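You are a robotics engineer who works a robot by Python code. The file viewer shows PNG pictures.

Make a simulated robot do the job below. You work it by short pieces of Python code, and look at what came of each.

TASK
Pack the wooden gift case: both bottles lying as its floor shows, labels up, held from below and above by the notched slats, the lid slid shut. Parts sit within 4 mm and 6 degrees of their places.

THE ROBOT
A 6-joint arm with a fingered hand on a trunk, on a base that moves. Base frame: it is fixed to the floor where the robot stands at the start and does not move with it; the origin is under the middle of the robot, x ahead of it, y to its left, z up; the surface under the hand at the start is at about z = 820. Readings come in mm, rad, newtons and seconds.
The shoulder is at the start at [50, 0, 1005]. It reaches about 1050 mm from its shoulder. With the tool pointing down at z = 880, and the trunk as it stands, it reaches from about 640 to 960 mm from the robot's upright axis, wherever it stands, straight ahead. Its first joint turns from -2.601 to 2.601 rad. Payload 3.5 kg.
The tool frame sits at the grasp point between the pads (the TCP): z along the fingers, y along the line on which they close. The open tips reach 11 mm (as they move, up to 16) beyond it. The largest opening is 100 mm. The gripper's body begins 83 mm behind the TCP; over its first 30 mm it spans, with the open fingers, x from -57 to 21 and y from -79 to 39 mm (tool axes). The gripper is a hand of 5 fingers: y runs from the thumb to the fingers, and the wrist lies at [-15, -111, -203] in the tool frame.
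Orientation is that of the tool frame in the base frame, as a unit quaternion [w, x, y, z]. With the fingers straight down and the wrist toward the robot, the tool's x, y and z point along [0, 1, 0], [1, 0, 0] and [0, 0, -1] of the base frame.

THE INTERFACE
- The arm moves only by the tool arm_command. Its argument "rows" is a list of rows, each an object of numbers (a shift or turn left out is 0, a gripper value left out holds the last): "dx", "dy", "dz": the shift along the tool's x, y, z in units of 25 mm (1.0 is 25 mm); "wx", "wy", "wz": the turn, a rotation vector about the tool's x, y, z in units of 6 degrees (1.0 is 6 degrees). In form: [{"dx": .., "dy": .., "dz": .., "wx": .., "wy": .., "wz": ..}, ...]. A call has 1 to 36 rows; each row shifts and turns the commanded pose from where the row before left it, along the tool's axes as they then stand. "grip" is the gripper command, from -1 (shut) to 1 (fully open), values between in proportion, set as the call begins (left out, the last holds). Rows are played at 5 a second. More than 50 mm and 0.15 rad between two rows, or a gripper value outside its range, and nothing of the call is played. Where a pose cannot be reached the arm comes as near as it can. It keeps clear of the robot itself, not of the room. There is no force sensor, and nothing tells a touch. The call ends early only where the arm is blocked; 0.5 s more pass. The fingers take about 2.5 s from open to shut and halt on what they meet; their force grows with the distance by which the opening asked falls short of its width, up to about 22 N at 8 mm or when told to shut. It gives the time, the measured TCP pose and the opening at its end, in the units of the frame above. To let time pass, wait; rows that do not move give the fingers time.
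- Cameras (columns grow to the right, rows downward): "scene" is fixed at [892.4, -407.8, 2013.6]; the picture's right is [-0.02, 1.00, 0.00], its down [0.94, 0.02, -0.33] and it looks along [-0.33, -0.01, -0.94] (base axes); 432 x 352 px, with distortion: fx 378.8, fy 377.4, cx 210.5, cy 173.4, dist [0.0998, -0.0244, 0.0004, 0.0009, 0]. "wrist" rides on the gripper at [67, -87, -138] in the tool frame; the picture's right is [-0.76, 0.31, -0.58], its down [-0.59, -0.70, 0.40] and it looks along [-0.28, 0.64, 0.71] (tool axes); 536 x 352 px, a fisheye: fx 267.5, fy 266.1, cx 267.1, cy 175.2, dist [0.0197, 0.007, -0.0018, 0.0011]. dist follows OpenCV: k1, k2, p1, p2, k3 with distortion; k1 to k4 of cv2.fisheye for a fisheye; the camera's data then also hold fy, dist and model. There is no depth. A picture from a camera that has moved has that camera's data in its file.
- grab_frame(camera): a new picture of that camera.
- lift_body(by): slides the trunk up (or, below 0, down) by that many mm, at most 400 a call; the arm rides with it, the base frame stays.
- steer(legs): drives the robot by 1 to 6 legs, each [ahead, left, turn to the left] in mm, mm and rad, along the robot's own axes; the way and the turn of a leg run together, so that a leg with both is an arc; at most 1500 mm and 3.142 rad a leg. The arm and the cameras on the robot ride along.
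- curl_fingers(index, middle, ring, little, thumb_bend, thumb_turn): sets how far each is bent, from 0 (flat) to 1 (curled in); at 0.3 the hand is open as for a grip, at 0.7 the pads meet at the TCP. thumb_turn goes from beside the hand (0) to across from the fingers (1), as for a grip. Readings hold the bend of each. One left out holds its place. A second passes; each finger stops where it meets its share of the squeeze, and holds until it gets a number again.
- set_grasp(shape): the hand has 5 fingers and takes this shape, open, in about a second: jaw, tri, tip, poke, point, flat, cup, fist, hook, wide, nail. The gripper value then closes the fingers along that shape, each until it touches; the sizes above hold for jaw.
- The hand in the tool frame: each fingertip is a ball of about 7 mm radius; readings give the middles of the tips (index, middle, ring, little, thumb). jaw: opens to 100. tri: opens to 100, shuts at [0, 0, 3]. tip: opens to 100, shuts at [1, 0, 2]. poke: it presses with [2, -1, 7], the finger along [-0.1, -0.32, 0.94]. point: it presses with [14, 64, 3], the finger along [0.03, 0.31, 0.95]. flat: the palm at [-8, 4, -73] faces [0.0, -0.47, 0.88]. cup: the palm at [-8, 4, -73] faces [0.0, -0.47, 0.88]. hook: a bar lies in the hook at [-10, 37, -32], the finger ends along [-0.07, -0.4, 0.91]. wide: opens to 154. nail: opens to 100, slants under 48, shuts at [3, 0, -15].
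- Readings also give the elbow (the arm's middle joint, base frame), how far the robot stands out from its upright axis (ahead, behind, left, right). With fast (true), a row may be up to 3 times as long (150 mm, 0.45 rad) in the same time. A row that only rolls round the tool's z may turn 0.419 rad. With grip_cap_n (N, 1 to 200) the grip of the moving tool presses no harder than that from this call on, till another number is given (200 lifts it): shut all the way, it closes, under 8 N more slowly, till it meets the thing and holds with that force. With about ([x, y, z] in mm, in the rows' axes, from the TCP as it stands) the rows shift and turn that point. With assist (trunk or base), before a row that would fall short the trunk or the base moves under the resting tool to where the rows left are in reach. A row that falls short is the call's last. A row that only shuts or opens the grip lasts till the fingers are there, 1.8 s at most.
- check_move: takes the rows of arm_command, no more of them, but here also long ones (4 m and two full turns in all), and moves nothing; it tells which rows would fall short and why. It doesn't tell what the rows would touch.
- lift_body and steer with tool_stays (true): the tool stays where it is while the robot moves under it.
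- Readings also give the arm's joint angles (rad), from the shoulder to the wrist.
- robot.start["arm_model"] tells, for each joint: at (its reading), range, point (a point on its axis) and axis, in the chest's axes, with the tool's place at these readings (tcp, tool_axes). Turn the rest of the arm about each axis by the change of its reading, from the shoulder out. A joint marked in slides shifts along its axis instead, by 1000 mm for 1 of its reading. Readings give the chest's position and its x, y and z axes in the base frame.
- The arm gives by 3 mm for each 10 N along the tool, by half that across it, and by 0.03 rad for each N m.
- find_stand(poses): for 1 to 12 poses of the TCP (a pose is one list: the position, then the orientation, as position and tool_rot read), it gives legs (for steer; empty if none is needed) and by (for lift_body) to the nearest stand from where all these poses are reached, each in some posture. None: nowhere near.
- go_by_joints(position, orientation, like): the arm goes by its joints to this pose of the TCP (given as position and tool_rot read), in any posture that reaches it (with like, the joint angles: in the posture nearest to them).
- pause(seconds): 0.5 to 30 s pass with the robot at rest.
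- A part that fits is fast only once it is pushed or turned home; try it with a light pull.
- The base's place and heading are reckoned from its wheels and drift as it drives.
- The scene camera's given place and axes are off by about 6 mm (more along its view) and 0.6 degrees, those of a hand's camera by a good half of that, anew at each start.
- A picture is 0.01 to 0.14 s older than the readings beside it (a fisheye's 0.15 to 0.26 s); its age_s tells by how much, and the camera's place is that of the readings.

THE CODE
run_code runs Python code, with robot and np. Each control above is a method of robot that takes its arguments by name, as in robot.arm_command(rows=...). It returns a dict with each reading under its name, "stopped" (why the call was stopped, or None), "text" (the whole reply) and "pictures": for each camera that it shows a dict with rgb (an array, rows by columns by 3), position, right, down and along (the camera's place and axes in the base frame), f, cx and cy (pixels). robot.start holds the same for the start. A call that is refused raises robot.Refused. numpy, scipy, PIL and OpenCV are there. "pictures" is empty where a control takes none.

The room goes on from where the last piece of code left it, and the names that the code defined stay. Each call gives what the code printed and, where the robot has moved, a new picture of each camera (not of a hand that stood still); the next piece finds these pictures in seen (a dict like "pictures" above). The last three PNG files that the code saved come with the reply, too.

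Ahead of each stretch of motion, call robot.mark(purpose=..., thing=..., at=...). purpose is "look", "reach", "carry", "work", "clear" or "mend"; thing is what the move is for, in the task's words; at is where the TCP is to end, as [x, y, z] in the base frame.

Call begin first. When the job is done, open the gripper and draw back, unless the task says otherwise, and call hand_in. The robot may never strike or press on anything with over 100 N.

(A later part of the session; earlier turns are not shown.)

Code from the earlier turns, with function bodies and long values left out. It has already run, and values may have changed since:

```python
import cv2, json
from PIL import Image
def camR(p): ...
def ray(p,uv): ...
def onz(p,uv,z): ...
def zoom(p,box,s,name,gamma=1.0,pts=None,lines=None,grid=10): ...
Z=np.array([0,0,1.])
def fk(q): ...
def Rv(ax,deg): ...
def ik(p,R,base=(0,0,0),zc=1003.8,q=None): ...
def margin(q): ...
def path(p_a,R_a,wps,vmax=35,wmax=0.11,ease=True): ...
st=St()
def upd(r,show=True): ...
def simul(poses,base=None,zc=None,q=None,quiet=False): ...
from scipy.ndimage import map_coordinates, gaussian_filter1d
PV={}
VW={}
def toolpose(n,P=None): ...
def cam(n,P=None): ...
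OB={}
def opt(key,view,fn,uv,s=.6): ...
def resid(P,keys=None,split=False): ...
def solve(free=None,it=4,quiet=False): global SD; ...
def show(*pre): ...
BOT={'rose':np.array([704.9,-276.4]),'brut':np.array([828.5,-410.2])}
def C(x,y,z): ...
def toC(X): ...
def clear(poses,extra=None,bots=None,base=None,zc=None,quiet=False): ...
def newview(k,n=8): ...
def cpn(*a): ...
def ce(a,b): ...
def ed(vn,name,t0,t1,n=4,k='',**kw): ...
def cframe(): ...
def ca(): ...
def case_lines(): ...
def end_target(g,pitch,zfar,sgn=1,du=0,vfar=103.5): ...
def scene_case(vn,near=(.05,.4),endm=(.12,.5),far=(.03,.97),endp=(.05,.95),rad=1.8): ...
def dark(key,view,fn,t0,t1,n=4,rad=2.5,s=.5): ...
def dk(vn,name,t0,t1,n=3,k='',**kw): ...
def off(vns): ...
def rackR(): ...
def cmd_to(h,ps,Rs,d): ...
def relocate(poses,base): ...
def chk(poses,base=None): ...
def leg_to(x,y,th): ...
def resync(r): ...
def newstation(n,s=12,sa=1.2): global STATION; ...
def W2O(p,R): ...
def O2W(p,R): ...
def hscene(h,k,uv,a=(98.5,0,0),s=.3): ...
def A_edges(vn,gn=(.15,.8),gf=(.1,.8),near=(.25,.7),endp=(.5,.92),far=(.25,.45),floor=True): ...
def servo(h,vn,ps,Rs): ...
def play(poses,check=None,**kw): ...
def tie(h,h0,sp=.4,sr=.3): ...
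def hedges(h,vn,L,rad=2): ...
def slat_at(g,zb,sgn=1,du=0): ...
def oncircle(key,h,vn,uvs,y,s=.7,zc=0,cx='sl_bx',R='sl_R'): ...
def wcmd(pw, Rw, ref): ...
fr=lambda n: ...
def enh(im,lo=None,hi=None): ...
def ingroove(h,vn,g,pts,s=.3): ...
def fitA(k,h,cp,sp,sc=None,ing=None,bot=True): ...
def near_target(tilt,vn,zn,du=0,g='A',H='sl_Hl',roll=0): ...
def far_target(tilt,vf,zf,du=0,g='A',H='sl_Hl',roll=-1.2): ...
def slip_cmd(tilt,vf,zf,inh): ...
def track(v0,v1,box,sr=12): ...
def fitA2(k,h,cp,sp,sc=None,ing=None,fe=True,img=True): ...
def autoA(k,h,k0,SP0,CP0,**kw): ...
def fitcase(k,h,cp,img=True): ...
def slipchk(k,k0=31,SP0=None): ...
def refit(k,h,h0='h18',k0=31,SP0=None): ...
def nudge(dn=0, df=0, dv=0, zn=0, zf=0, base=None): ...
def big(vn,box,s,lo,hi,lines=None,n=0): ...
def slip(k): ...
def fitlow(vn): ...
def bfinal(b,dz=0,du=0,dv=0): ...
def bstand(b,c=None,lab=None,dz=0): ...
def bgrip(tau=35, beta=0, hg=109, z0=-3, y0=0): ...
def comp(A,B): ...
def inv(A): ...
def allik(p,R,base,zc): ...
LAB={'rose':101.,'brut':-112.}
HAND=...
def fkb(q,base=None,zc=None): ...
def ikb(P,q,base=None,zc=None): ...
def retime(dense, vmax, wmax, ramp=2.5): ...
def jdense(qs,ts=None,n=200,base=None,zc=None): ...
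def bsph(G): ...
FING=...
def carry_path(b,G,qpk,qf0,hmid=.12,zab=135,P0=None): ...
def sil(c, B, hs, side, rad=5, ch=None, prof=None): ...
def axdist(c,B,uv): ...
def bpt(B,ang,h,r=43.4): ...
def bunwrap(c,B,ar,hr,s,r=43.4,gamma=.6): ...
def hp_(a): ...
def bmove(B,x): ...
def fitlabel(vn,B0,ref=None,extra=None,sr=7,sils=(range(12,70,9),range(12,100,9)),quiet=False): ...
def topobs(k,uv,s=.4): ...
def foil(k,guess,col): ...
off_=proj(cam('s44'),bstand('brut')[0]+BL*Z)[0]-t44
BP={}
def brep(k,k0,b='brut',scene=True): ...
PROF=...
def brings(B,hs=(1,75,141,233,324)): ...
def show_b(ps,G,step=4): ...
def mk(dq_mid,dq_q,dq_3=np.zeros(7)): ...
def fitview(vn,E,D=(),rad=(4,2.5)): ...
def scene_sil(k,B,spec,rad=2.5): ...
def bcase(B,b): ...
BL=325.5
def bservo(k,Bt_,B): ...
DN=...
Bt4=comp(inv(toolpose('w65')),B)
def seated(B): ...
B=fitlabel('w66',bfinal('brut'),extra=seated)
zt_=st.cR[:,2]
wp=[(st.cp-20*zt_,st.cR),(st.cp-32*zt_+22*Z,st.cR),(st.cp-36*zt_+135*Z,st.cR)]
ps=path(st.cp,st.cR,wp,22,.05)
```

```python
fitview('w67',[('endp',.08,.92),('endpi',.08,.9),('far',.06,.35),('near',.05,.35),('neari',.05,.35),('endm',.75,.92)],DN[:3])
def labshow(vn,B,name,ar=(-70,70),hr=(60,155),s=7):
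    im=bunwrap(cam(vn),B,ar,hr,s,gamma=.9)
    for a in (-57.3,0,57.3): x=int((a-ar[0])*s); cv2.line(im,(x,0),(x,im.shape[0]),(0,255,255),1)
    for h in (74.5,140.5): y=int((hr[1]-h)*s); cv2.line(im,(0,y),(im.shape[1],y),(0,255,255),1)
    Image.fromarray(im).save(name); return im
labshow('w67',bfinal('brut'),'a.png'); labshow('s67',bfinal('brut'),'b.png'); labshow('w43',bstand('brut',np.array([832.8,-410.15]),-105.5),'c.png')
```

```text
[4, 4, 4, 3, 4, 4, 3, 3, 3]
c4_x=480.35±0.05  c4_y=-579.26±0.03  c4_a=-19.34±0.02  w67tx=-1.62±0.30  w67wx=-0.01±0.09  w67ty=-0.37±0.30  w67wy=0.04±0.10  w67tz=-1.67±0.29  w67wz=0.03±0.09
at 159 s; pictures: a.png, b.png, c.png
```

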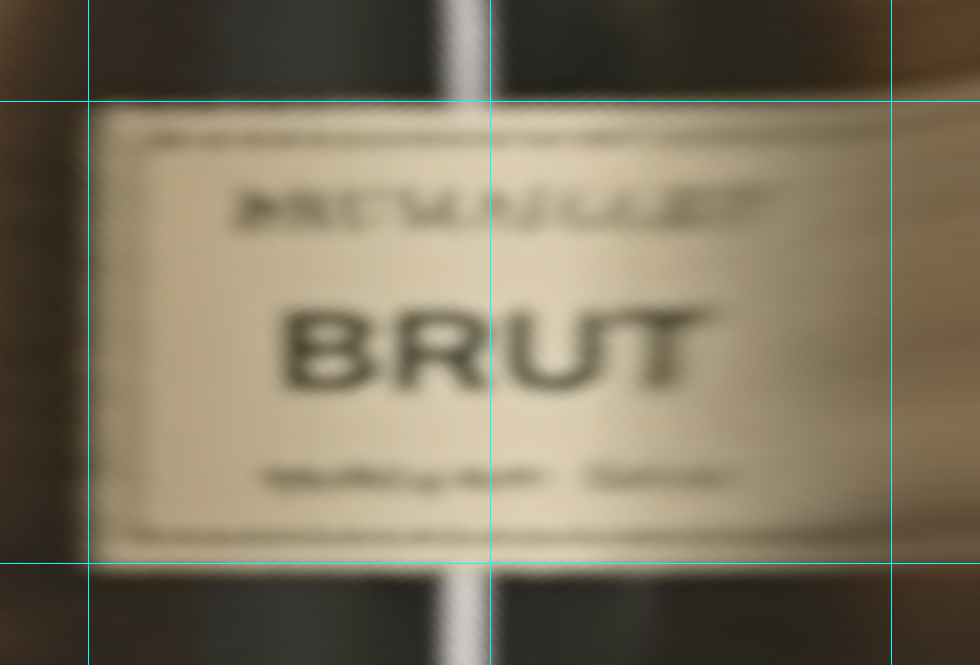

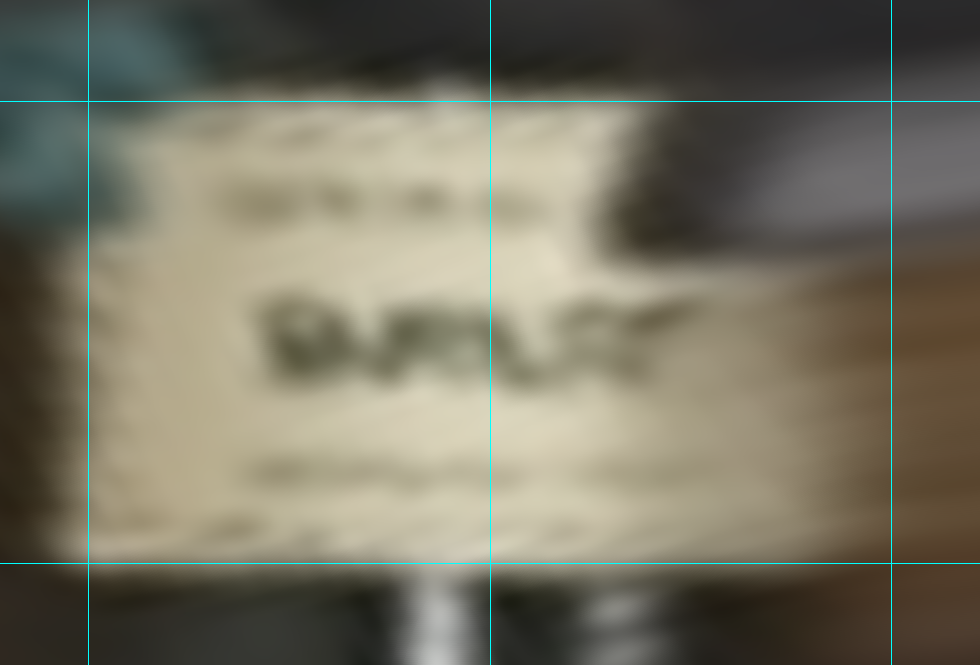

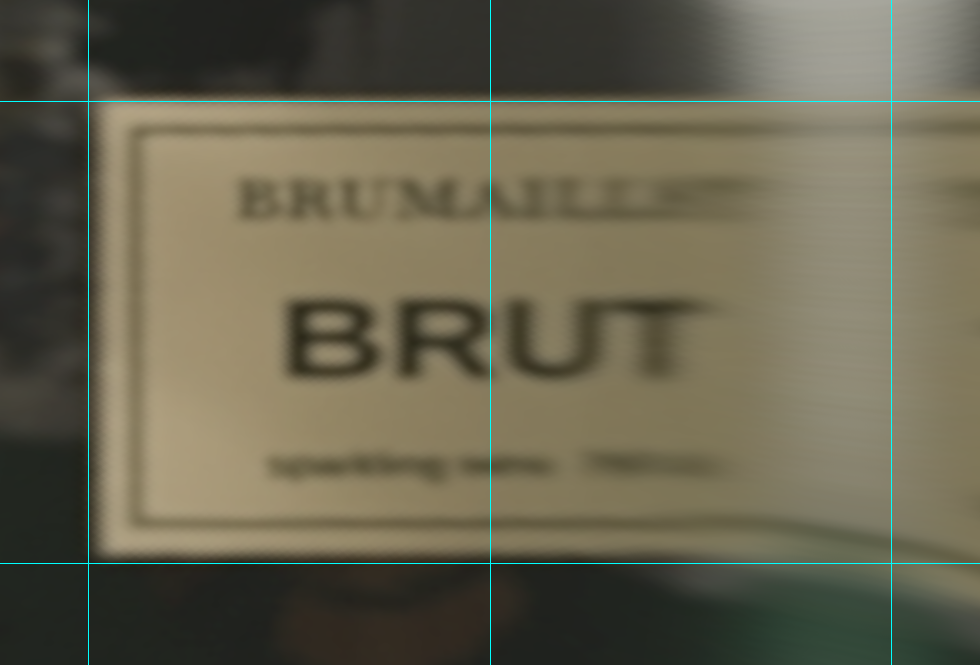

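```python
def ngrip(rho=10,hg=300,z0=-3,y0=0):
    t=np.radians(rho); x=np.array([0,0,1.]); z=np.array([-np.cos(t),np.sin(t),0]); R=np.c_[x,np.cross(z,x),z]
    return np.array([0,0,hg])-R@np.array([0,y0,z0]),R
pf=np.array([[0,0],[0,20],[0,37.5]]+[[5.4*(1-np.cos(t)),37.5+5.4*np.sin(t)] for t in np.linspace(0,np.pi/2,7)[1:]]+[[h,np.interp(h,*PROF.T)] for h in np.arange(7,326,1.5)])
pf=np.vstack([pf,[[0,r] for r in np.arange(1,37,1.5)]])
an=np.radians(np.arange(0,360,2.)); SURF=np.c_[np.outer(pf[:,1],np.cos(an)).ravel(),np.outer(pf[:,1],np.sin(an)).ravel(),np.repeat(pf[:,0],len(an))]
def swing(phi,g=None,ub=None):
    f=np.radians(phi); du=-SURF[:,0]*np.cos(f)+SURF[:,2]*np.sin(f); dz=SURF[:,0]*np.sin(f)+SURF[:,2]*np.cos(f); dv=SURF[:,1]
    ub=-172.7+g-du.min() if ub is None else ub; u=ub+du; z=[(7.3-dz).max()]
    for u0,Rn,zc in ((PV['c_B'],43.5,57.6),(PV['c_A'],22.5,58.5)):
        m=np.abs(u-u0)<4.7
        z.append((zc-np.sqrt(np.maximum(Rn**2-dv[m]**2,0))-dz[m]).max() if m.any() else -99)
    zb=max(z); top=(u>172.7-3)&(zb+dz<129)
    return ub,zb,int(np.argmax(z)),bool(top.any()),(u[zb+dz<126].max())
def bswing(phi,ub,zb,dv=0):
    o,U,V=cframe(); f=np.radians(phi); a=U*np.sin(f)+Z*np.cos(f); n=-U*np.cos(f)+Z*np.sin(f)
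    return C(ub,PV['c_bv']+dv,zb),np.c_[n,np.cross(a,n),a]
GG=lambda phi:np.interp(phi,[0,10,20,55,70,80,90],[6,4,3,3,4,6,10.6])
for phi in list(range(0,80,8))+[80,83,86,88,90]:
    s=swing(phi,GG(phi)); B=bswing(phi,*s[:2]); print(phi,np.round(s[:2],1),['floor','big','small'][s[2]],s[3],round(s[4]),'grip at',toC(B[0]+300*B[1][:,2])[[0,2]].round(1), ' z if 8mm further in',round(swing(phi,GG(phi)+8)[1]-s[1],1))
```

```text
0 [-123.8   32.4] big False -81 grip at [-123.8  332.4]  z if 8mm further in 6.8
8 [-126.6   33.3] big False -70 grip at [-84.8 330.4]  z if 8mm further in 5.7
16 [-129.3   34.3] big False -58 grip at [-46.7 322.6]  z if 8mm further in 5.3
24 [-132.3   35.9] big False -46 grip at [-10.2 309.9]  z if 8mm further in 4.5
32 [-135.4   37.3] big False -30 grip at [ 23.6 291.7]  z if 8mm further in 3.8
40 [-139.1   38.8] big False -12 grip at [ 53.8 268.6]  z if 8mm further in 3.3
48 [-143.2   36.9] floor False 11 grip at [ 79.7 237.7]  z if 8mm further in 6.5
56 [-147.8   40.8] floor False 33 grip at [101.  208.5]  z if 8mm further in 1.0
64 [-152.1   44. ] floor False 68 grip at [117.5 175.5]  z if 8mm further in 0.0
72 [-156.5   46.7] floor False 152 grip at [128.9 139.4]  z if 8mm further in 0.0
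80 [-160.1   48.7] floor False 163 grip at [135.3 100.8]  z if 8mm further in 0.5
83 [-160.7   50.3] big False 164 grip at [137.   86.9]  z if 8mm further in 0.9
86 [-161.3   53.1] big False 164 grip at [137.9  74. ]  z if 8mm further in 0.6
88 [-161.7   55. ] big False 164 grip at [138.1  65.5]  z if 8mm further in 0.3
90 [-162.1   57.1] small False 163 grip at [137.9  57.1]  z if 8mm further in 0.4
at 159 s; pictures: none, as the robot has not moved
```

```python
GG=lambda phi:np.interp(phi,[0,10,20,48,56,64,72,80,90],[6,4,3,3,7,9,8,8,10.6])
phis=np.arange(0,90.1,2); SW=np.array([swing(p,GG(p))[:2] for p in phis])
from scipy.ndimage import maximum_filter1d
SWs=SW.copy(); zs=gaussian_filter1d(np.maximum(SW[:,1],gaussian_filter1d(SW[:,1],2,mode='nearest')),1,mode='nearest'); SWs[:-3,1]=zs[:-3]
print(np.c_[phis,SW,SWs[:,1]][16:32].round(1))
def bsw(phi,dz=0,du=0): return bswing(phi,np.interp(phi,phis,SWs[:,0])+du,np.interp(phi,phis,SWs[:,1])+dz)
GN=ngrip(10)
def stand(u,v,th=.633): p=W2O(C(u,v,0),np.eye(3))[0]; return (p[0],p[1],th)
LAB['rose']=100.; BOT['rose']=np.array([706.5,-276.4])
SP=stand(650,-620); SI=stand(200,-660); print(SP,SI)
PN=W2O(*comp(bstand('rose'),GN))
for q in allik(*PN,SP,1200): print('pick',q.round(2),margin(q).min().round(2))
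for nm,B in (('hover',bsw(0,115)),('0',bsw(0)),('45',bsw(45)),('90',bsw(90))):
    print(nm,[(q.round(2).tolist(),margin(q).min().round(2)) for q in allik(*W2O(*comp(B,GN)),SI,1200)])
```

```text
[[  32.  -135.4   37.3   37.3]
 [  34.  -136.2   37.7   37.7]
 [  36.  -137.2   38.1   38.1]
 [  38.  -138.1   38.5   38.4]
 [  40.  -139.1   38.8   38.4]
 [  42.  -140.1   38.    38.2]
 [  44.  -141.1   37.9   38. ]
 [  46.  -142.1   37.1   37.9]
 [  48.  -143.2   36.9   38.1]
 [  50.  -143.4   37.9   38.5]
 [  52.  -143.5   38.9   39.1]
 [  54.  -143.7   39.8   39.9]
 [  56.  -143.8   40.8   40.8]
 [  58.  -144.5   41.6   41.6]
 [  60.  -145.2   42.5   42.5]
 [  62.  -146.    43.3   43.3]]
(np.float64(99.34729772516684), np.float64(241.08181254646487), 0.633) (np.float64(-81.01809909821914), np.float64(-173.12625339599668), 0.633)
pick [1.1  1.44 0.   0.28 1.59 1.74 0.13] 0.22
pick [ 1.1   1.44  0.    0.28 -1.55 -1.74 -3.01] -0.01
hover [([1.75, 1.64, 0.0, 0.28, 1.57, -1.54, 0.07], np.float64(0.19)), ([1.75, 1.64, 0.0, 0.28, -1.57, 1.54, -3.07], np.float64(-0.07))]
0 [([1.75, 1.49, 0.0, 0.28, 1.57, -1.54, -0.08], np.float64(0.19)), ([1.75, 1.49, 0.0, 0.29, -1.57, 1.54, 3.06], np.float64(-0.06))]
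45 [([1.48, 1.55, 0.0, 0.14, 1.03, -1.15, -0.42], np.float64(0.55)), ([1.48, 1.55, 0.0, 0.14, -2.11, 1.15, 2.73], np.float64(0.28))]
90 [([1.17, 1.31, 0.0, 0.09, 0.32, -0.53, -0.43], np.float64(0.35)), ([1.17, 1.31, 0.0, 0.09, -2.82, 0.53, 2.71], np.float64(0.04))]
at 159 s; pictures: none, as the robot has not moved
```

```python
B=bstand('rose')
for vn,hs in (('w21',range(10,130,8)),('w4',range(130,310,10)),('w20',range(130,310,10)),('w19',range(130,310,10)),('w44',range(10,200,12))):
    c=cam(vn); d=c['position'][:2]-BOT['rose']; print(vn,round(np.degrees(np.arctan2(d[1],d[0]))))
    for side in (1,-1):
        uv=sil(c,B,hs,side,rad=5)
        if len(uv): h,rr=axdist(c,B,uv); print('  ',side,[(int(x),round(float(abs(y)-np.interp(x,*PROF.T)),1)) for x,y in zip(h,rr)])
zoom(cam('w21'),(200,60,420,260),4,'a.png',.6,lines=brings(B),grid=50)
zoom(cam('w0'),(140,210,260,330),7,'b.png',.6,lines=brings(B),grid=50)
t=foil(67,(271,222),'rose'); print(t,onz(cam('s67'),[t+off_],PV['zt']+BL))
```

```text
w21 97
   1 [(9, -1.8), (17, -1.6), (25, -1.6), (33, -1.7), (41, -1.9), (49, -1.9), (65, -3.4), (73, -3.4), (81, -3.3), (89, -3.0), (97, -2.9), (105, -2.6), (114, 3.1), (122, 2.2)]
   -1 [(10, 2.4), (17, -4.6), (33, -5.7), (49, -3.6), (58, 6.1), (66, 1.7), (74, 1.5), (81, -5.2), (97, -2.7), (106, 4.2), (114, 4.1), (122, 1.1)]
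w4 109
   1 [(130, 5.5), (139, -0.6), (149, -4.4), (159, -3.7), (180, 2.8), (191, 2.9), (199, -1.2)]
   -1 [(129, 2.7), (140, 2.7), (150, 3.1), (160, 3.1), (170, 3.3), (180, 0.0), (190, 3.2), (201, 3.8), (210, 0.7), (220, 0.3)]
w20 97
   1 [(130, 0.4), (140, 1.2), (159, -1.6), (170, 1.3)]
   -1 [(130, -3.9), (140, -1.9), (149, -3.9), (159, -1.4), (170, 1.0), (180, 1.4), (190, 2.4)]
w19 96
   1 [(179, -2.0), (198, -3.0), (209, -2.6)]
   -1 [(130, -2.8), (140, -2.8), (149, -3.7), (169, -2.1), (191, 4.6), (210, 2.8), (219, -0.7)]
w44 -80
   1 [(10, 2.6), (22, 2.9), (34, 1.6), (46, 2.5), (58, 3.0), (70, 2.9), (81, 2.6), (93, 2.5), (105, 2.4), (117, 2.4), (129, 2.3), (142, 3.9), (190, -4.8)]
   -1 [(58, -2.7), (70, -2.5), (82, -2.0), (94, -2.2), (106, -2.0), (118, -1.9), (130, -1.9), (142, -1.6), (154, -2.5), (166, -2.9), (179, -2.7), (191, -1.4)]
[270.69 222.45] [[ 707.68 -278.09 1144.96]]
at 159 s; pictures: a.png, b.png
```

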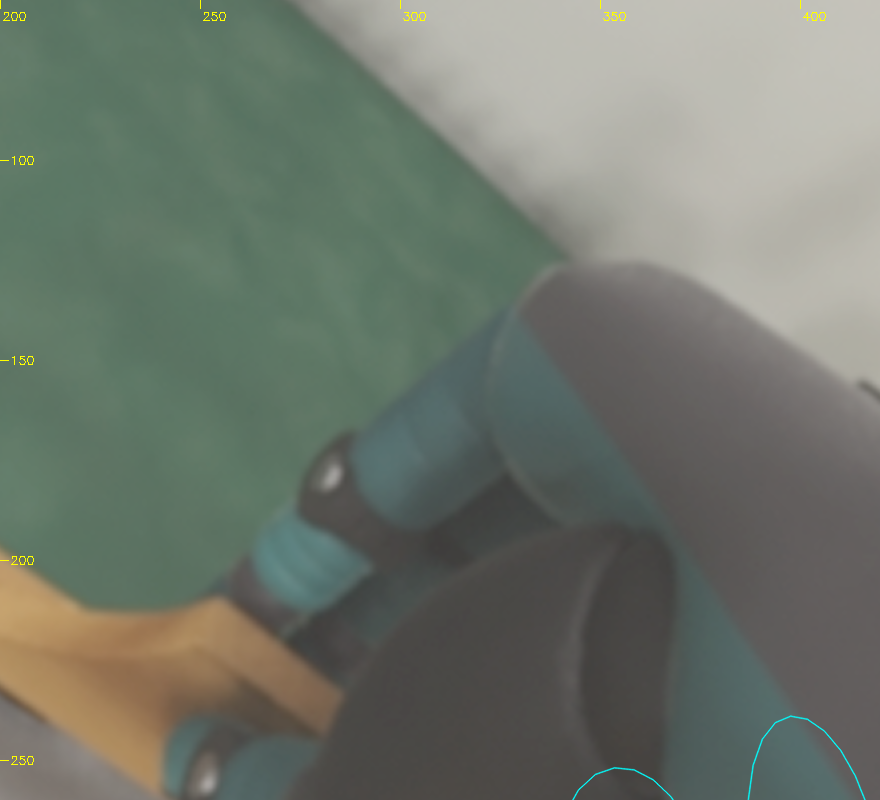

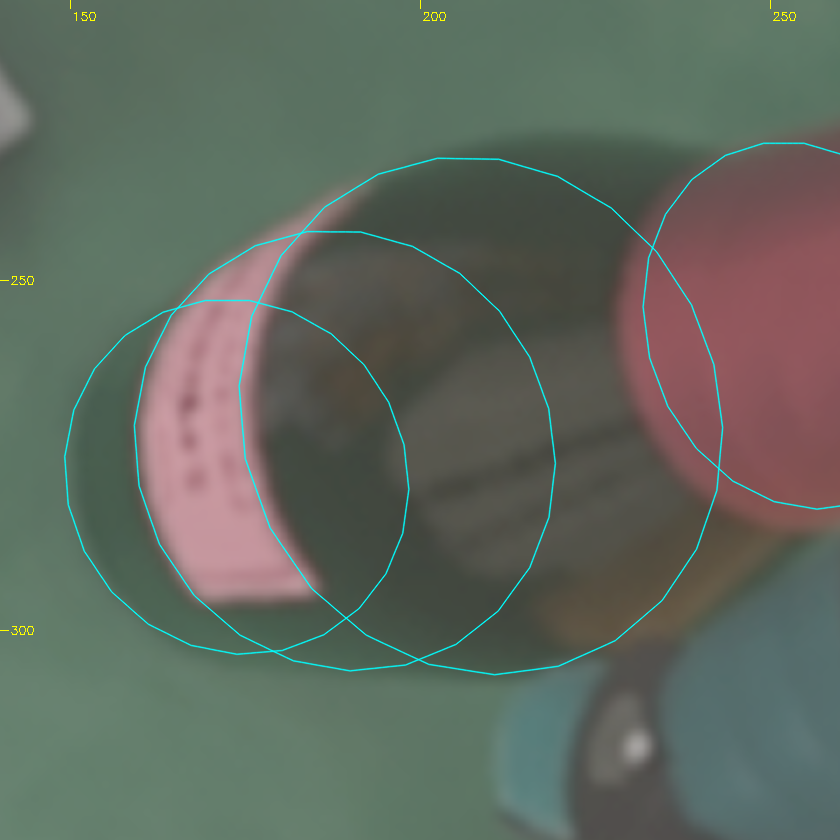

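```python
BOT['rose']=np.array([708.3,-277.6]); LAB['rose']=101.
a=labshow('w0',bstand('rose'),'a.png',s=5); b=labshow('w21',bstand('rose'),'a.png',s=5); Image.fromarray(np.hstack([a,b])).save('a.png')
def camarm(qs):
    out=[]
    for q in qs:
        p,R=fk(q); w=p+R@HAND[0,:3]; d=np.array([50,0,0])-w; d/=np.linalg.norm(d); c=p+R@HAND[9,:3]-w; t=max(c@d,0); out.append(np.linalg.norm(c-t*d)-19-38)
    return np.array(out)
ZC=1060
PN=W2O(*comp(bstand('rose'),GN)); qn=ik(*PN,SP,ZC,[1.1,1.6,0,.28,-1.55,-1.74,-2.85]); print(qn)
def spin(ps0,n=60,lift=150,tot=None):
    out=[]
    for s in np.linspace(0,1,n):
        B=bstand('rose',lab=LAB['rose']+tot*s,dz=np.interp(s,[0,.35,1],[25,lift*.8,lift])); out.append(W2O(*comp(B,GN)))
    return out
tot=(ca()-90+360)-LAB['rose']; print(tot)
d=spin(None,tot=tot); qs=simul(d,SP,ZC,qn); print(qs[::6].round(2),camarm(qs).min())
Pre=(PN[0]-PN[1][:,2]*85+12*Z,PN[1]); qpre=ik(*Pre,SP,ZC,qn); print(qpre,camarm([qpre,qn]))
```

```text
[ 1.1   1.63  0.    0.27 -1.58 -1.72 -3.2 ]
149.66334516375952
n 60 min margins [ 0.87  0.53  9.    0.12  1.28  0.29 -3.03] min|q6| 0.3 end q [ 1.69  1.82  0.    0.3   1.55 -1.49 -6.03] max step [0.02 0.01 0.   0.01 0.21 0.05 0.2 ]
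[[ 1.1   1.66  0.    0.27 -1.58 -1.72 -3.24]
 [ 1.11  1.71  0.    0.21 -1.55 -1.45 -3.28]
 [ 1.14  1.77  0.    0.16 -1.48 -1.15 -3.36]
 [ 1.21  1.82  0.    0.13 -1.33 -0.84 -3.49]
 [ 1.3   1.86  0.    0.1  -1.03 -0.53 -3.74]
 [ 1.41  1.87  0.    0.1  -0.25 -0.31 -4.47]
 [ 1.52  1.87  0.    0.11  0.79 -0.42 -5.46]
 [ 1.6   1.86  0.    0.15  1.2  -0.7  -5.82]
 [ 1.66  1.85  0.    0.2   1.38 -0.99 -5.95]
 [ 1.69  1.83  0.    0.25  1.49 -1.27 -6.01]] 49.38139816819472
[ 0.99  1.65  0.    0.23 -1.59 -1.83 -3.22] [49.38 49.38]
at 159 s; pictures: a.png
```

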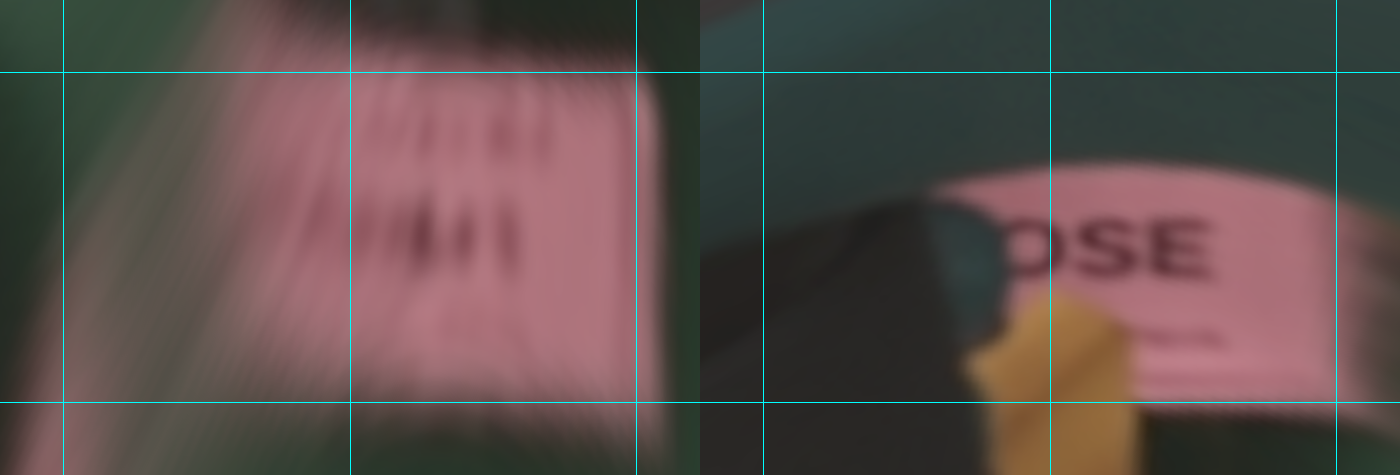

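```python
LAB['rose']=104.3
def ngrip(rho=10,hg=300,z0=-3,y0=0,pitch=3):
    t=np.radians(rho); x=np.array([0,0,1.]); z=np.array([-np.cos(t),np.sin(t),0]); R=np.c_[x,np.cross(z,x),z]@Rv([0,1,0],-pitch)
    return np.array([0,0,hg])-R@np.array([0,y0,z0]),R
GN=ngrip(10); ZC=990; SP=stand(640,-620); SI=stand(170,-640); print(SP,SI,GN[1][:,2])
PN=W2O(*comp(bstand('rose'),GN)); qn=ik(*PN,SP,ZC,[1.1,1.6,0,.28,-1.55,-1.74,2.95]); print(qn)
tot=(ca()-90+360)-LAB['rose']
Pre=(PN[0]-PN[1][:,2]*85+12*Z,PN[1]); qpre=ik(*Pre,SP,ZC,qn); print(qpre,camarm([qpre,qn]))
d=spin(None,tot=tot); qs=simul(d,SP,ZC,qn); print(qs[::6].round(2),camarm(qs).min())
ds=[W2O(*comp(bsw(0,z),GN)) for z in (115,60)]+[W2O(*comp(bsw(p),GN)) for p in range(0,91,6)]
qs=simul(ds,SI,ZC,qs[-1]); print(qs[::3].round(2),camarm(qs).min())
NF=np.array([[6,28,3,7],[-11,28,4,7],[0,-28,3,7],[6,40,-35,8],[-11,47,-33,8],[0,-37,-20,8],[0,-42,-55,13],[-28,8,-35,8],[-43,5,-42,8],[14,20,-68,10]],float)
clear([O2W(*p) for p in ds],NF,bots={},base=SI,zc=ZC)
def chk2(poses,base,zc):
    dz=st.r['chest position'][2]-zc; return chk([(p+dz*Z,R) for p,R in poses],base)
qa=ikb((st.cp,st.cR),st.r['joint angles']); print(qa)
qm=(qa+qpre)/2; qm[1]=1.85
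d0=jdense([qa,qm,qpre]); ps0=retime(d0,40,.145); simul(ps0); clear([O2W(*p) for p in ps0],FING,bots={'rose':BOT['rose']}); print([toC(O2W(*p)[0]).round(0).tolist() for p in ps0[::4]+ps0[-1:]])
print(chk(ps0[::2]+ps0[-1:]))
```

```text
(np.float64(96.18237313863133), np.float64(231.59586242679367), 0.633) (np.float64(-71.54097764318111), np.float64(-207.91394847638134), 0.633) [-0.98  0.17 -0.05]
[ 1.08  1.74  0.    0.26 -1.55 -1.68  2.94]
[ 0.98  1.77  0.    0.23 -1.57 -1.79  2.91] [49.38 49.38]
n 60 min margins [0.88 0.41 9.   0.05 1.31 0.32 0.09] min|q6| 0.47 end q [ 1.68  1.92  0.    0.32  1.5  -1.5   0.32] max step [0.02 0.01 0.   0.01 0.13 0.05 0.12]
[[ 1.08  1.77  0.    0.27 -1.55 -1.68  2.91]
 [ 1.1   1.83  0.    0.22 -1.49 -1.42  2.84]
 [ 1.14  1.89  0.    0.17 -1.37 -1.14  2.74]
 [ 1.21  1.95  0.    0.14 -1.16 -0.87  2.56]
 [ 1.3   1.99  0.    0.13 -0.78 -0.62  2.24]
 [ 1.41  2.    0.    0.12 -0.11 -0.48  1.64]
 [ 1.51  2.    0.    0.14  0.61 -0.56  0.99]
 [ 1.59  1.98  0.    0.17  1.04 -0.78  0.63]
 [ 1.65  1.96  0.    0.22  1.27 -1.04  0.46]
 [ 1.68  1.94  0.    0.27  1.41 -1.29  0.37]] 49.38139816819471
n 18 min margins [0.83 0.48 9.   0.14 1.34 0.46 2.67] min|q6| 0.88 end q [ 1.11  1.69  0.    0.05  0.09 -0.88 -0.19] max step [0.05 0.08 0.   0.02 0.11 0.07 0.08]
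[[ 1.74  1.93  0.    0.3   1.52 -1.55  0.33]
 [ 1.71  1.81  0.    0.25  1.44 -1.53  0.14]
 [ 1.6   1.88  0.    0.2   1.19 -1.46  0.02]
 [ 1.46  1.91  0.    0.14  0.92 -1.35 -0.08]
 [ 1.31  1.88  0.    0.1   0.62 -1.19 -0.16]
 [ 1.18  1.78  0.    0.06  0.31 -1.01 -0.2 ]] 48.47503982062585
{'hand/case': (9.9, 17, 8), 'arm/case': (69.1, 17, 0), 'held/case': (1.9, 16, 4), 'held/table': (39.3, 17, 2)}
[ 0.57  1.67  0.    0.09  0.13 -1.74  0.51]
n 32 min margins [1.59 0.56 9.   0.35 1.29 0.22 0.09] min|q6| 1.74 end q [ 0.98  1.77  0.    0.23 -1.57 -1.79  2.91] max step [0.02 0.02 0.   0.01 0.07 0.   0.1 ]
{'held/case': (60.0, 2, 1)}
[[52.0, -4.0, 219.0], [4.0, 53.0, 250.0], [-60.0, 109.0, 288.0], [-132.0, 152.0, 327.0], [-209.0, 183.0, 366.0], [-288.0, 202.0, 409.0], [-361.0, 207.0, 458.0], [-423.0, 204.0, 508.0], [-445.0, 202.0, 527.0]]
every row is in reach
fingertips at the last pose, as now bent (base frame): [[487.0, -1065.0, 1352.0], [489.0, -1065.0, 1335.0], [489.0, -1060.0, 1318.0], [486.0, -1044.0, 1304.0], [594.0, -1052.0, 1348.0]]
at 159 s; pictures: scene, wrist
```

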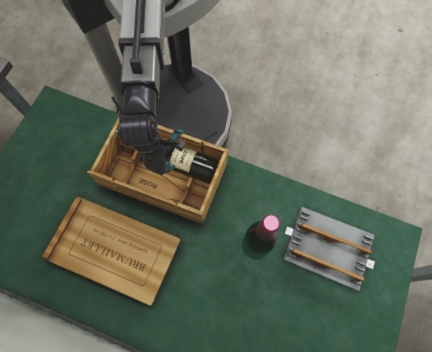

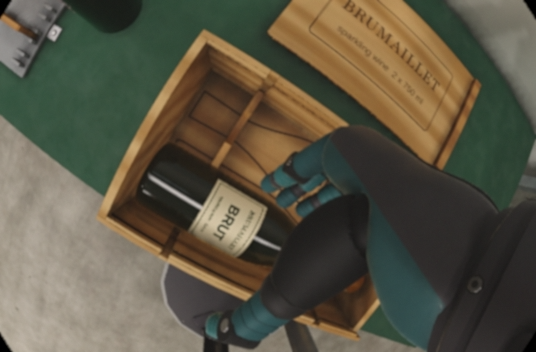

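```python
GN=ngrip(13)
PN=W2O(*comp(bstand('rose'),GN)); Pre=(PN[0]-PN[1][:,2]*85+12*Z,PN[1]); qpre=ik(*Pre,SP,ZC,qpre); print(qpre)
qm=(qa+qpre)/2; qm[1]=1.8
ps0=retime(jdense([qa,qm,qpre]),45,.145)
robot.mark(purpose='reach',thing='rosé bottle',at=[float(x) for x in PN[0]])
r=play(ps0)
leg=leg_to(*SP); print(leg)
r=robot.steer(legs=[leg]); resync(r); newstation('P1')
newview(68)
zoom(cam('w68'),(0,0,536,352),2.4,'a.png',0.7,lines=brings(bstand('rose'))+case_lines(),grid=50)
```

```text
[ 0.98  1.77  0.    0.24 -1.58 -1.84  2.92]
t 166.1 stopped None pos [  534.6 -1056.2  1345.9] err [-2.52  1.47 -0.46] rot err deg [ 0.01 -0.04 -0.18] gap 92.5
 q [0.981, 1.77, 0.0, 0.239, -1.585, -1.843, 2.916] chest [-66.6, -640.3, 1199.2] base [-68.8, -641.2, 0.633]
 tips [[5.3, 43.8, 3.4], [-11.0, 41.4, 4.6], [-27.9, 42.1, -0.8], [-43.6, 43.5, -15.1], [2.4, -63.8, -0.4]] bend [0.4, 0.42, 0.42, 0.42, 0.1, 0.97]
[649.3346201378374, 606.0992922007379, 0.0]
t 170.9 stopped None pos [ 685.6 -149.2 1346.3] err [0. 0. 0.] rot err deg [0. 0. 0.] gap 92.5
 q [0.981, 1.77, 0.0, 0.241, -1.585, -1.843, 2.916] chest [74.6, 251.7, 1199.3] base [77.8, 253.4, 0.658]
 tips [[5.3, 43.8, 3.4], [-11.0, 41.4, 4.6], [-27.9, 42.1, -0.8], [-43.6, 43.5, -15.1], [2.4, -63.8, -0.4]] bend [0.4, 0.42, 0.42, 0.42, 0.1, 0.97]
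at 171 s; pictures: scene, wrist, a.png
```

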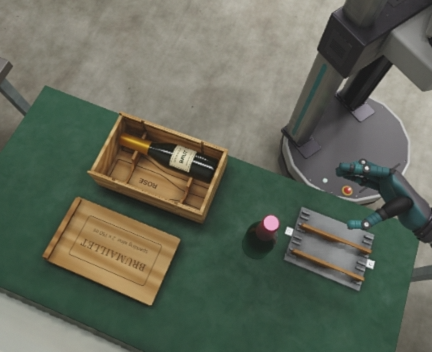

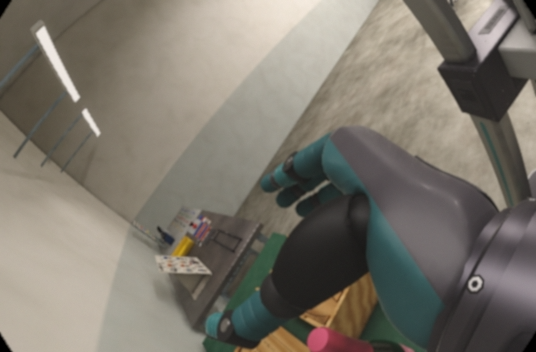

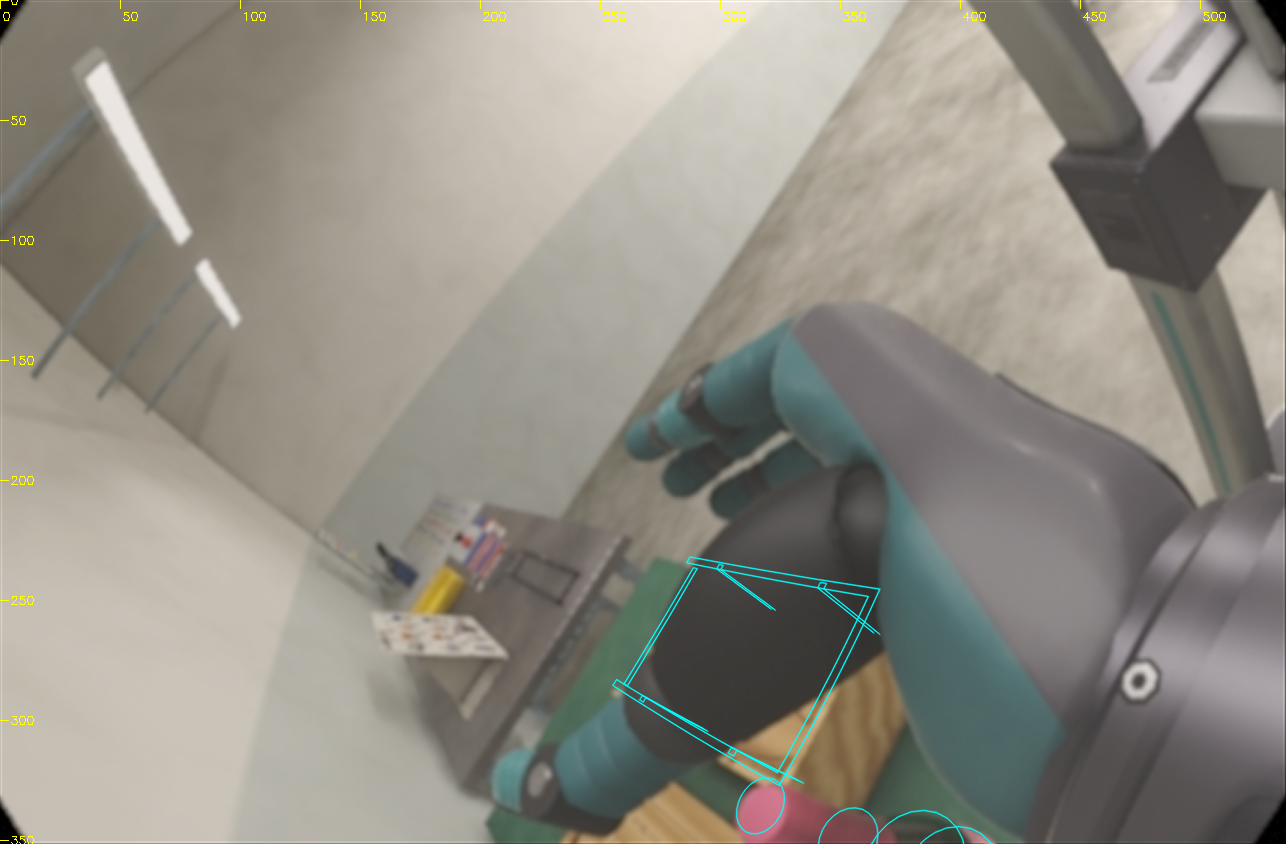

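```python
r=robot.lift_body(by=ZC-st.r['chest position'][2]); resync(r)
upd(robot.curl_fingers(index=.4,middle=.4,ring=1,little=1,thumb_bend=.4,thumb_turn=1)); resync(st.r)
newview(69)
zoom(cam('w69'),(0,0,536,352),2.4,'a.png',0.7,lines=brings(bstand('rose'))+case_lines(),grid=50)
zoom(cam('s69'),(230,150,400,310),6,'b.png',0.7,pts=toolpose('w69')[0]+np.vstack([np.array(st.r['fingertips']),HAND[:1,:3]])@toolpose('w69')[1].T,grid=20)
```

```text
t 173.9 stopped None pos [ 684.6 -150.2 1138.1] err [0. 0. 0.] rot err deg [0. 0. 0.] gap 92.5
 q [0.981, 1.772, 0.0, 0.241, -1.585, -1.843, 2.913] chest [75.5, 250.5, 989.4] base [77.7, 253.2, 0.658]
 tips [[5.3, 43.8, 3.4], [-11.0, 41.4, 4.6], [-27.9, 42.1, -0.8], [-43.6, 43.5, -15.1], [2.4, -63.8, -0.4]] bend [0.4, 0.42, 0.42, 0.42, 0.1, 0.97]
t 175.2 stopped None pos [ 684.5 -150.2 1137.6] err [-0.1  0.  -0.5] rot err deg [0. 0. 0.] gap 74.7
 q [0.981, 1.772, 0.0, 0.241, -1.585, -1.843, 2.913] chest [75.5, 250.5, 989.4] base [77.7, 253.2, 0.658]
 tips [[5.3, 43.8, 3.4], [-11.2, 44.0, 4.0], [-27.1, 2.2, -6.5], [-40.9, 6.6, -12.8], [0.6, -46.1, 3.3]] bend [0.4, 0.4, 0.74, 0.73, 0.41, 1.0]
t 175.2 stopped None pos [ 684.5 -150.2 1137.6] err [0. 0. 0.] rot err deg [0. 0. 0.] gap 74.7
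 q [0.981, 1.772, 0.0, 0.241, -1.585, -1.843, 2.913] chest [75.5, 250.5, 989.4] base [77.7, 253.2, 0.658]
 tips [[5.3, 43.8, 3.4], [-11.2, 44.0, 4.0], [-27.1, 2.2, -6.5], [-40.9, 6.6, -12.8], [0.6, -46.1, 3.3]] bend [0.4, 0.4, 0.74, 0.73, 0.41, 1.0]
at 175 s; pictures: scene, wrist, a.png, b.png
```

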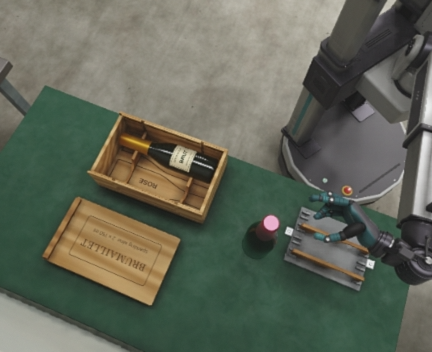

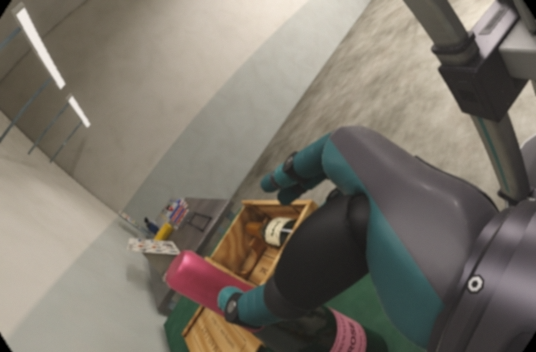

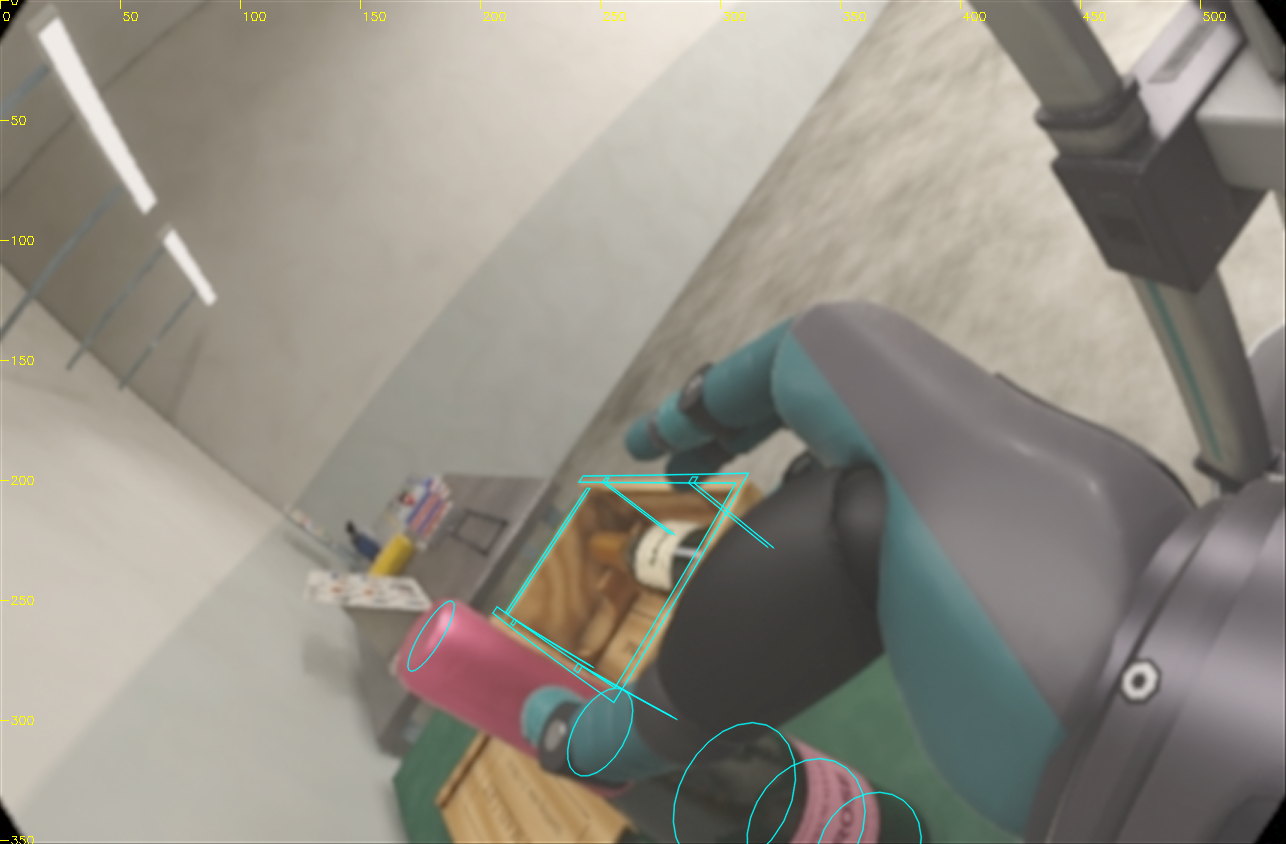

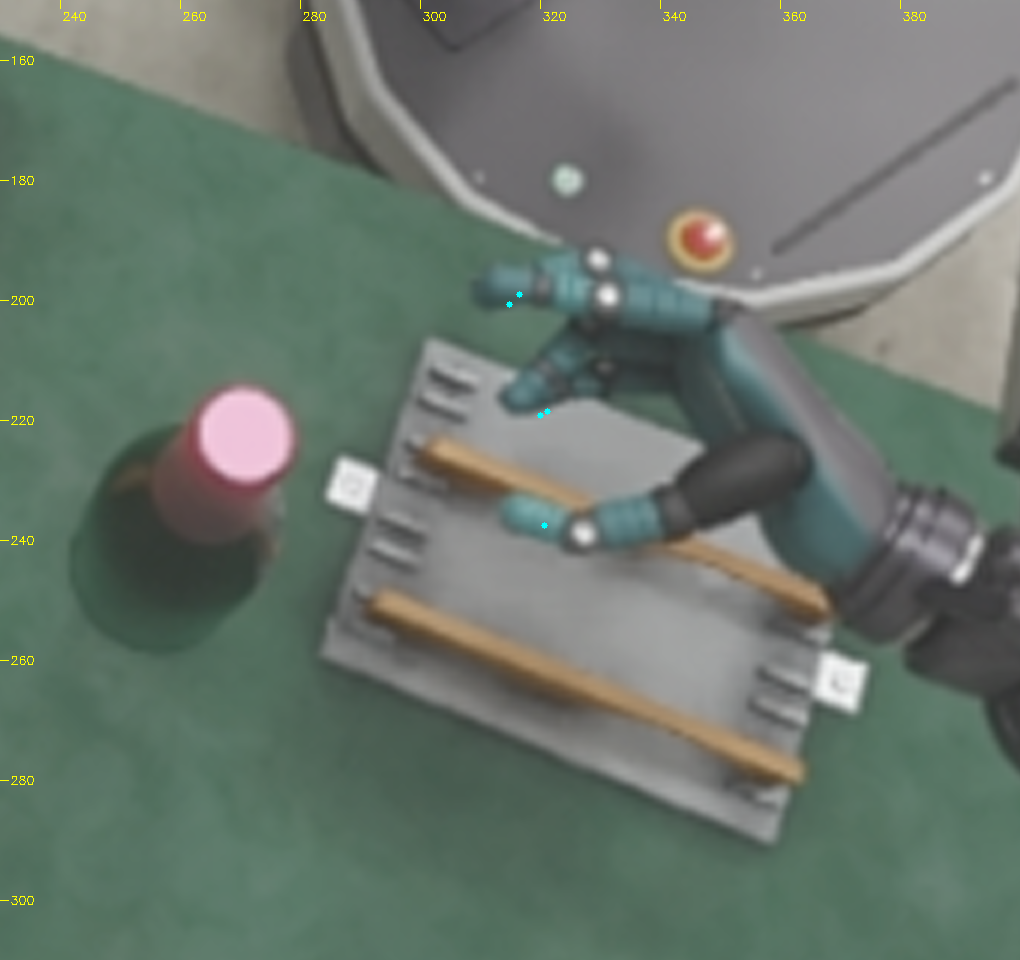

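```python
def tipobs(k,i,uv,s=.5):
    vn='w%d'%k; T=np.array(VW[vn]['r']['fingertips'][i])
    def f(P): tp,tR=toolpose(vn,P); return tp+tR@T
    opt('tip%d_%d'%(k,i),'s%d'%k,f,uv,s)
tipobs(69,0,(312.9,197.3)); tipobs(69,4,(317.2,235.7))
def silobs(key,vn,B,uv,s=.5):
    d=ray(cam(vn),uv)@camR(cam(vn)).T
    def f(P,c):
        v=d@camR(c); o_,a=B[0],B[1][:,2]; n=np.cross(v,a); n/=np.linalg.norm(n,axis=1)[:,None]; w=c['position']-o_; r=n@w
        dp=v-np.outer(v@a,a); wp=w-a*(w@a); h=w@a-(dp@wp)/(dp*dp).sum(1)*(v@a); return np.abs(r)-np.interp(h,*PROF.T)
    OB[key]=('c',vn,f,None,s)
fr=lambda n:n.startswith(('P1','w68','w69'))
solve(fr,quiet=True); show('P1')
for rad in (4,2):
    print([len(ed('w69',nm,a,b,rad=rad)) for nm,a,b in (('near',.35,.95),('endm',.1,.9),('far',.45,.9))],[len(ed('w68',nm,a,b,rad=rad)) for nm,a,b in (('endp',.05,.4),('far',.02,.2))])
    uv=np.vstack([sil(cam('w69'),bstand('rose'),range(284,317,8),sd,rad=rad) for sd in (1,-1)]); silobs('w69neck','w69',bstand('rose'),uv,1.0)
    solve(fr,quiet=True)
show('P1','w69'); print({k:np.round(v,1) for k,v in resid(PV,[k for k in OB if k.startswith(('w69','w68','tip69'))],True).items()})
zoom(cam('w69'),(140,170,400,352),4.6,'a.png',0.7,lines=brings(bstand('rose'))+case_lines(),grid=50)
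labshow('w69',bstand('rose'),'b.png',s=5)
```

```text
P1tx=9.38±4.84  P1wx=0.01±0.08  P1ty=-7.74±6.54  P1wy=-0.00±0.08  P1tz=-0.73±0.70  P1wz=-1.06±0.61
[2, 4, 4] [4, 4]
[0, 4, 3] [4, 1]
P1tx=3.64±2.47  P1wx=0.05±0.06  P1ty=-13.77±2.13  P1wy=0.01±0.07  P1tz=-0.94±0.66  P1wz=-0.38±0.17  w69tx=-0.41±0.74  w69wx=0.08±0.10  w69ty=0.60±0.76  w69wy=-0.02±0.11  w69tz=-0.60±0.75  w69wz=-0.01±0.11
{'tip69_0': array([-0. , -0.4]), 'tip69_4': array([ 0.2, -0.5]), 'w69endm': array([-0.8, -0.8, -1.3,  4.1]), 'w69far': array([ 2.3, -0. , -1.3]), 'w68endp': array([ 0.3,  0.2, -0.1, -0.1]), 'w68far': array([0.5]), 'w69neck': array([-0.8, -0.8,  0.3,  0.4])}
at 175 s; pictures: a.png, b.png
```

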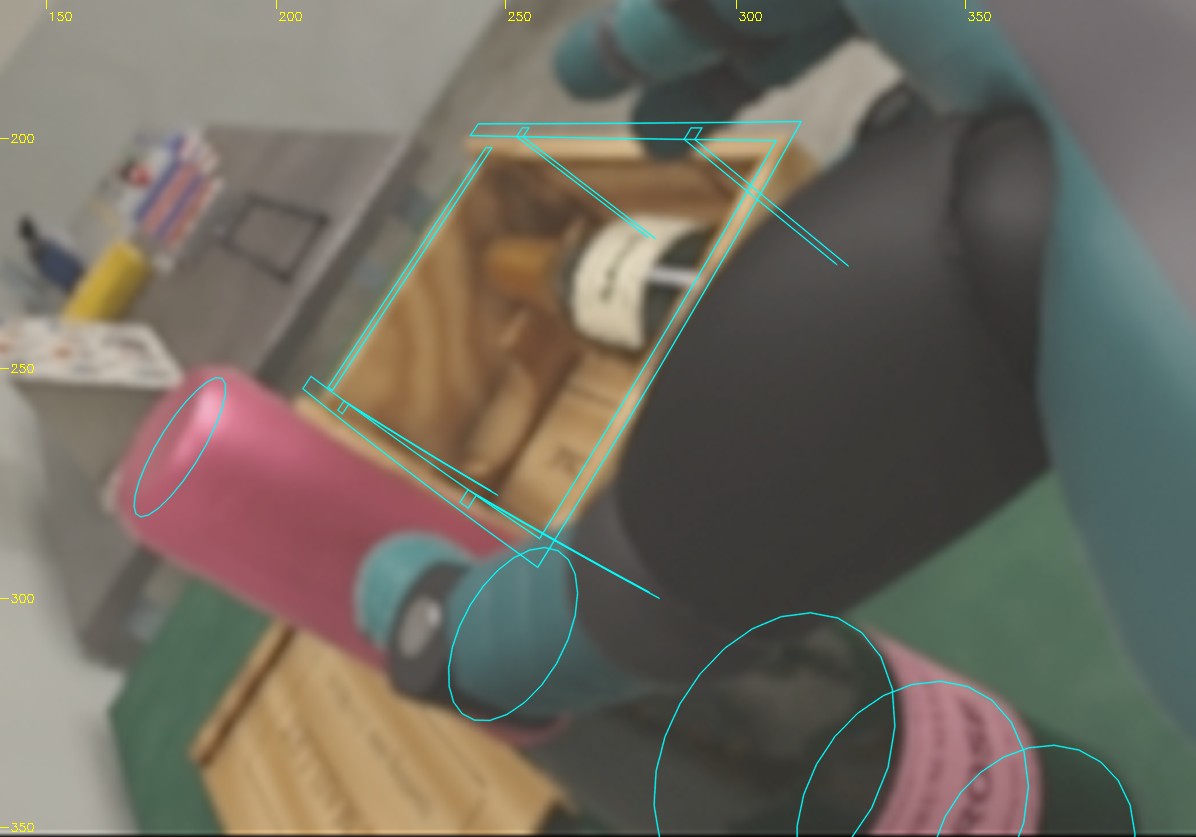

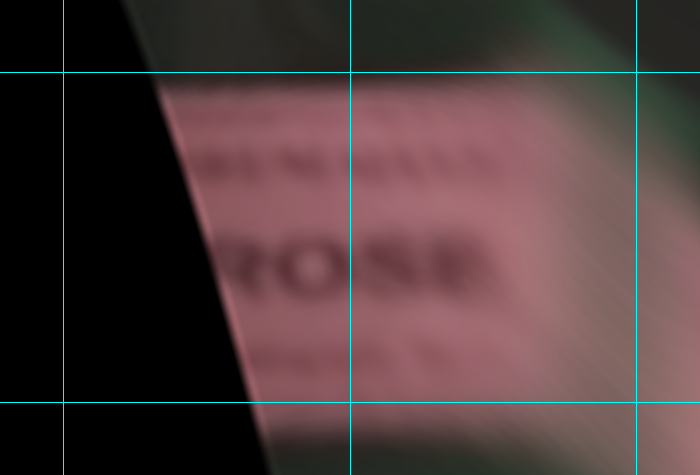

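```python
for k in ('w69endm','w69far','w69near','w68endp','w68far'): OB.pop(k,None)
opt('c69_0','w69',cpn('-L','-W','H'),(242.5,198.6),.8); opt('c69_1','w69',cpn('L-TE','-W+T','H'),(304.5,203.7),.8); opt('c69_2','w69',cpn('-L','W','H'),(203.3,257.2),.8)
solve(fr,quiet=True)
print([len(ed('w69',nm,a,b,rad=1.8)) for nm,a,b in (('near',.55,.95),('neari',.55,.9),('endpi',.15,.85),('far',.45,.9))],[len(ed('w68',nm,a,b,rad=2.5)) for nm,a,b in (('endp',.05,.4),('far',.02,.2))])
solve(fr,quiet=True)
show('P1','w69'); print({k:np.round(v,1) for k,v in resid(PV,[k for k in OB if k.startswith(('w69','w68','tip69','c69'))],True).items()})
zoom(cam('w69'),(140,170,400,352),4.6,'a.png',0.7,lines=brings(bstand('rose'))+case_lines(),grid=50)
labshow('w69',bstand('rose'),'b.png',s=5)
print(comp(inv(toolpose('w69')),(bstand('rose')[0]+300*Z,np.eye(3)))[0])
```

```text
[4, 2, 4, 4] [4, 1]
P1tx=12.81±2.33  P1wx=0.04±0.06  P1ty=-0.67±1.99  P1wy=0.03±0.07  P1tz=-0.86±0.64  P1wz=-1.62±0.15  w69tx=0.33±0.74  w69wx=0.09±0.10  w69ty=0.49±0.75  w69wy=-0.03±0.11  w69tz=-0.51±0.70  w69wz=0.05±0.11
{'tip69_0': array([0.9, 0.5]), 'tip69_4': array([-0.4,  0.5]), 'w69neck': array([ 0.1,  0.1,  1.2, -0.6]), 'c69_0': array([-1.4,  1.6]), 'c69_1': array([ 2.5, -1.7]), 'c69_2': array([0.4, 0.7]), 'w69near': array([-0.1, -0.1,  0.7,  1. ]), 'w69neari': array([-2.1, -0.5]), 'w69endpi': array([ 0.4, -0.3, -0.9,  0.1]), 'w69far': array([ 2.3,  0.4, -0.6, -1.3]), 'w68endp': array([0.1, 0.1, 0.1, 0.2]), 'w68far': array([-1.])}
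[-10.82 -18.03 109.55]
at 175 s; pictures: a.png, b.png
```

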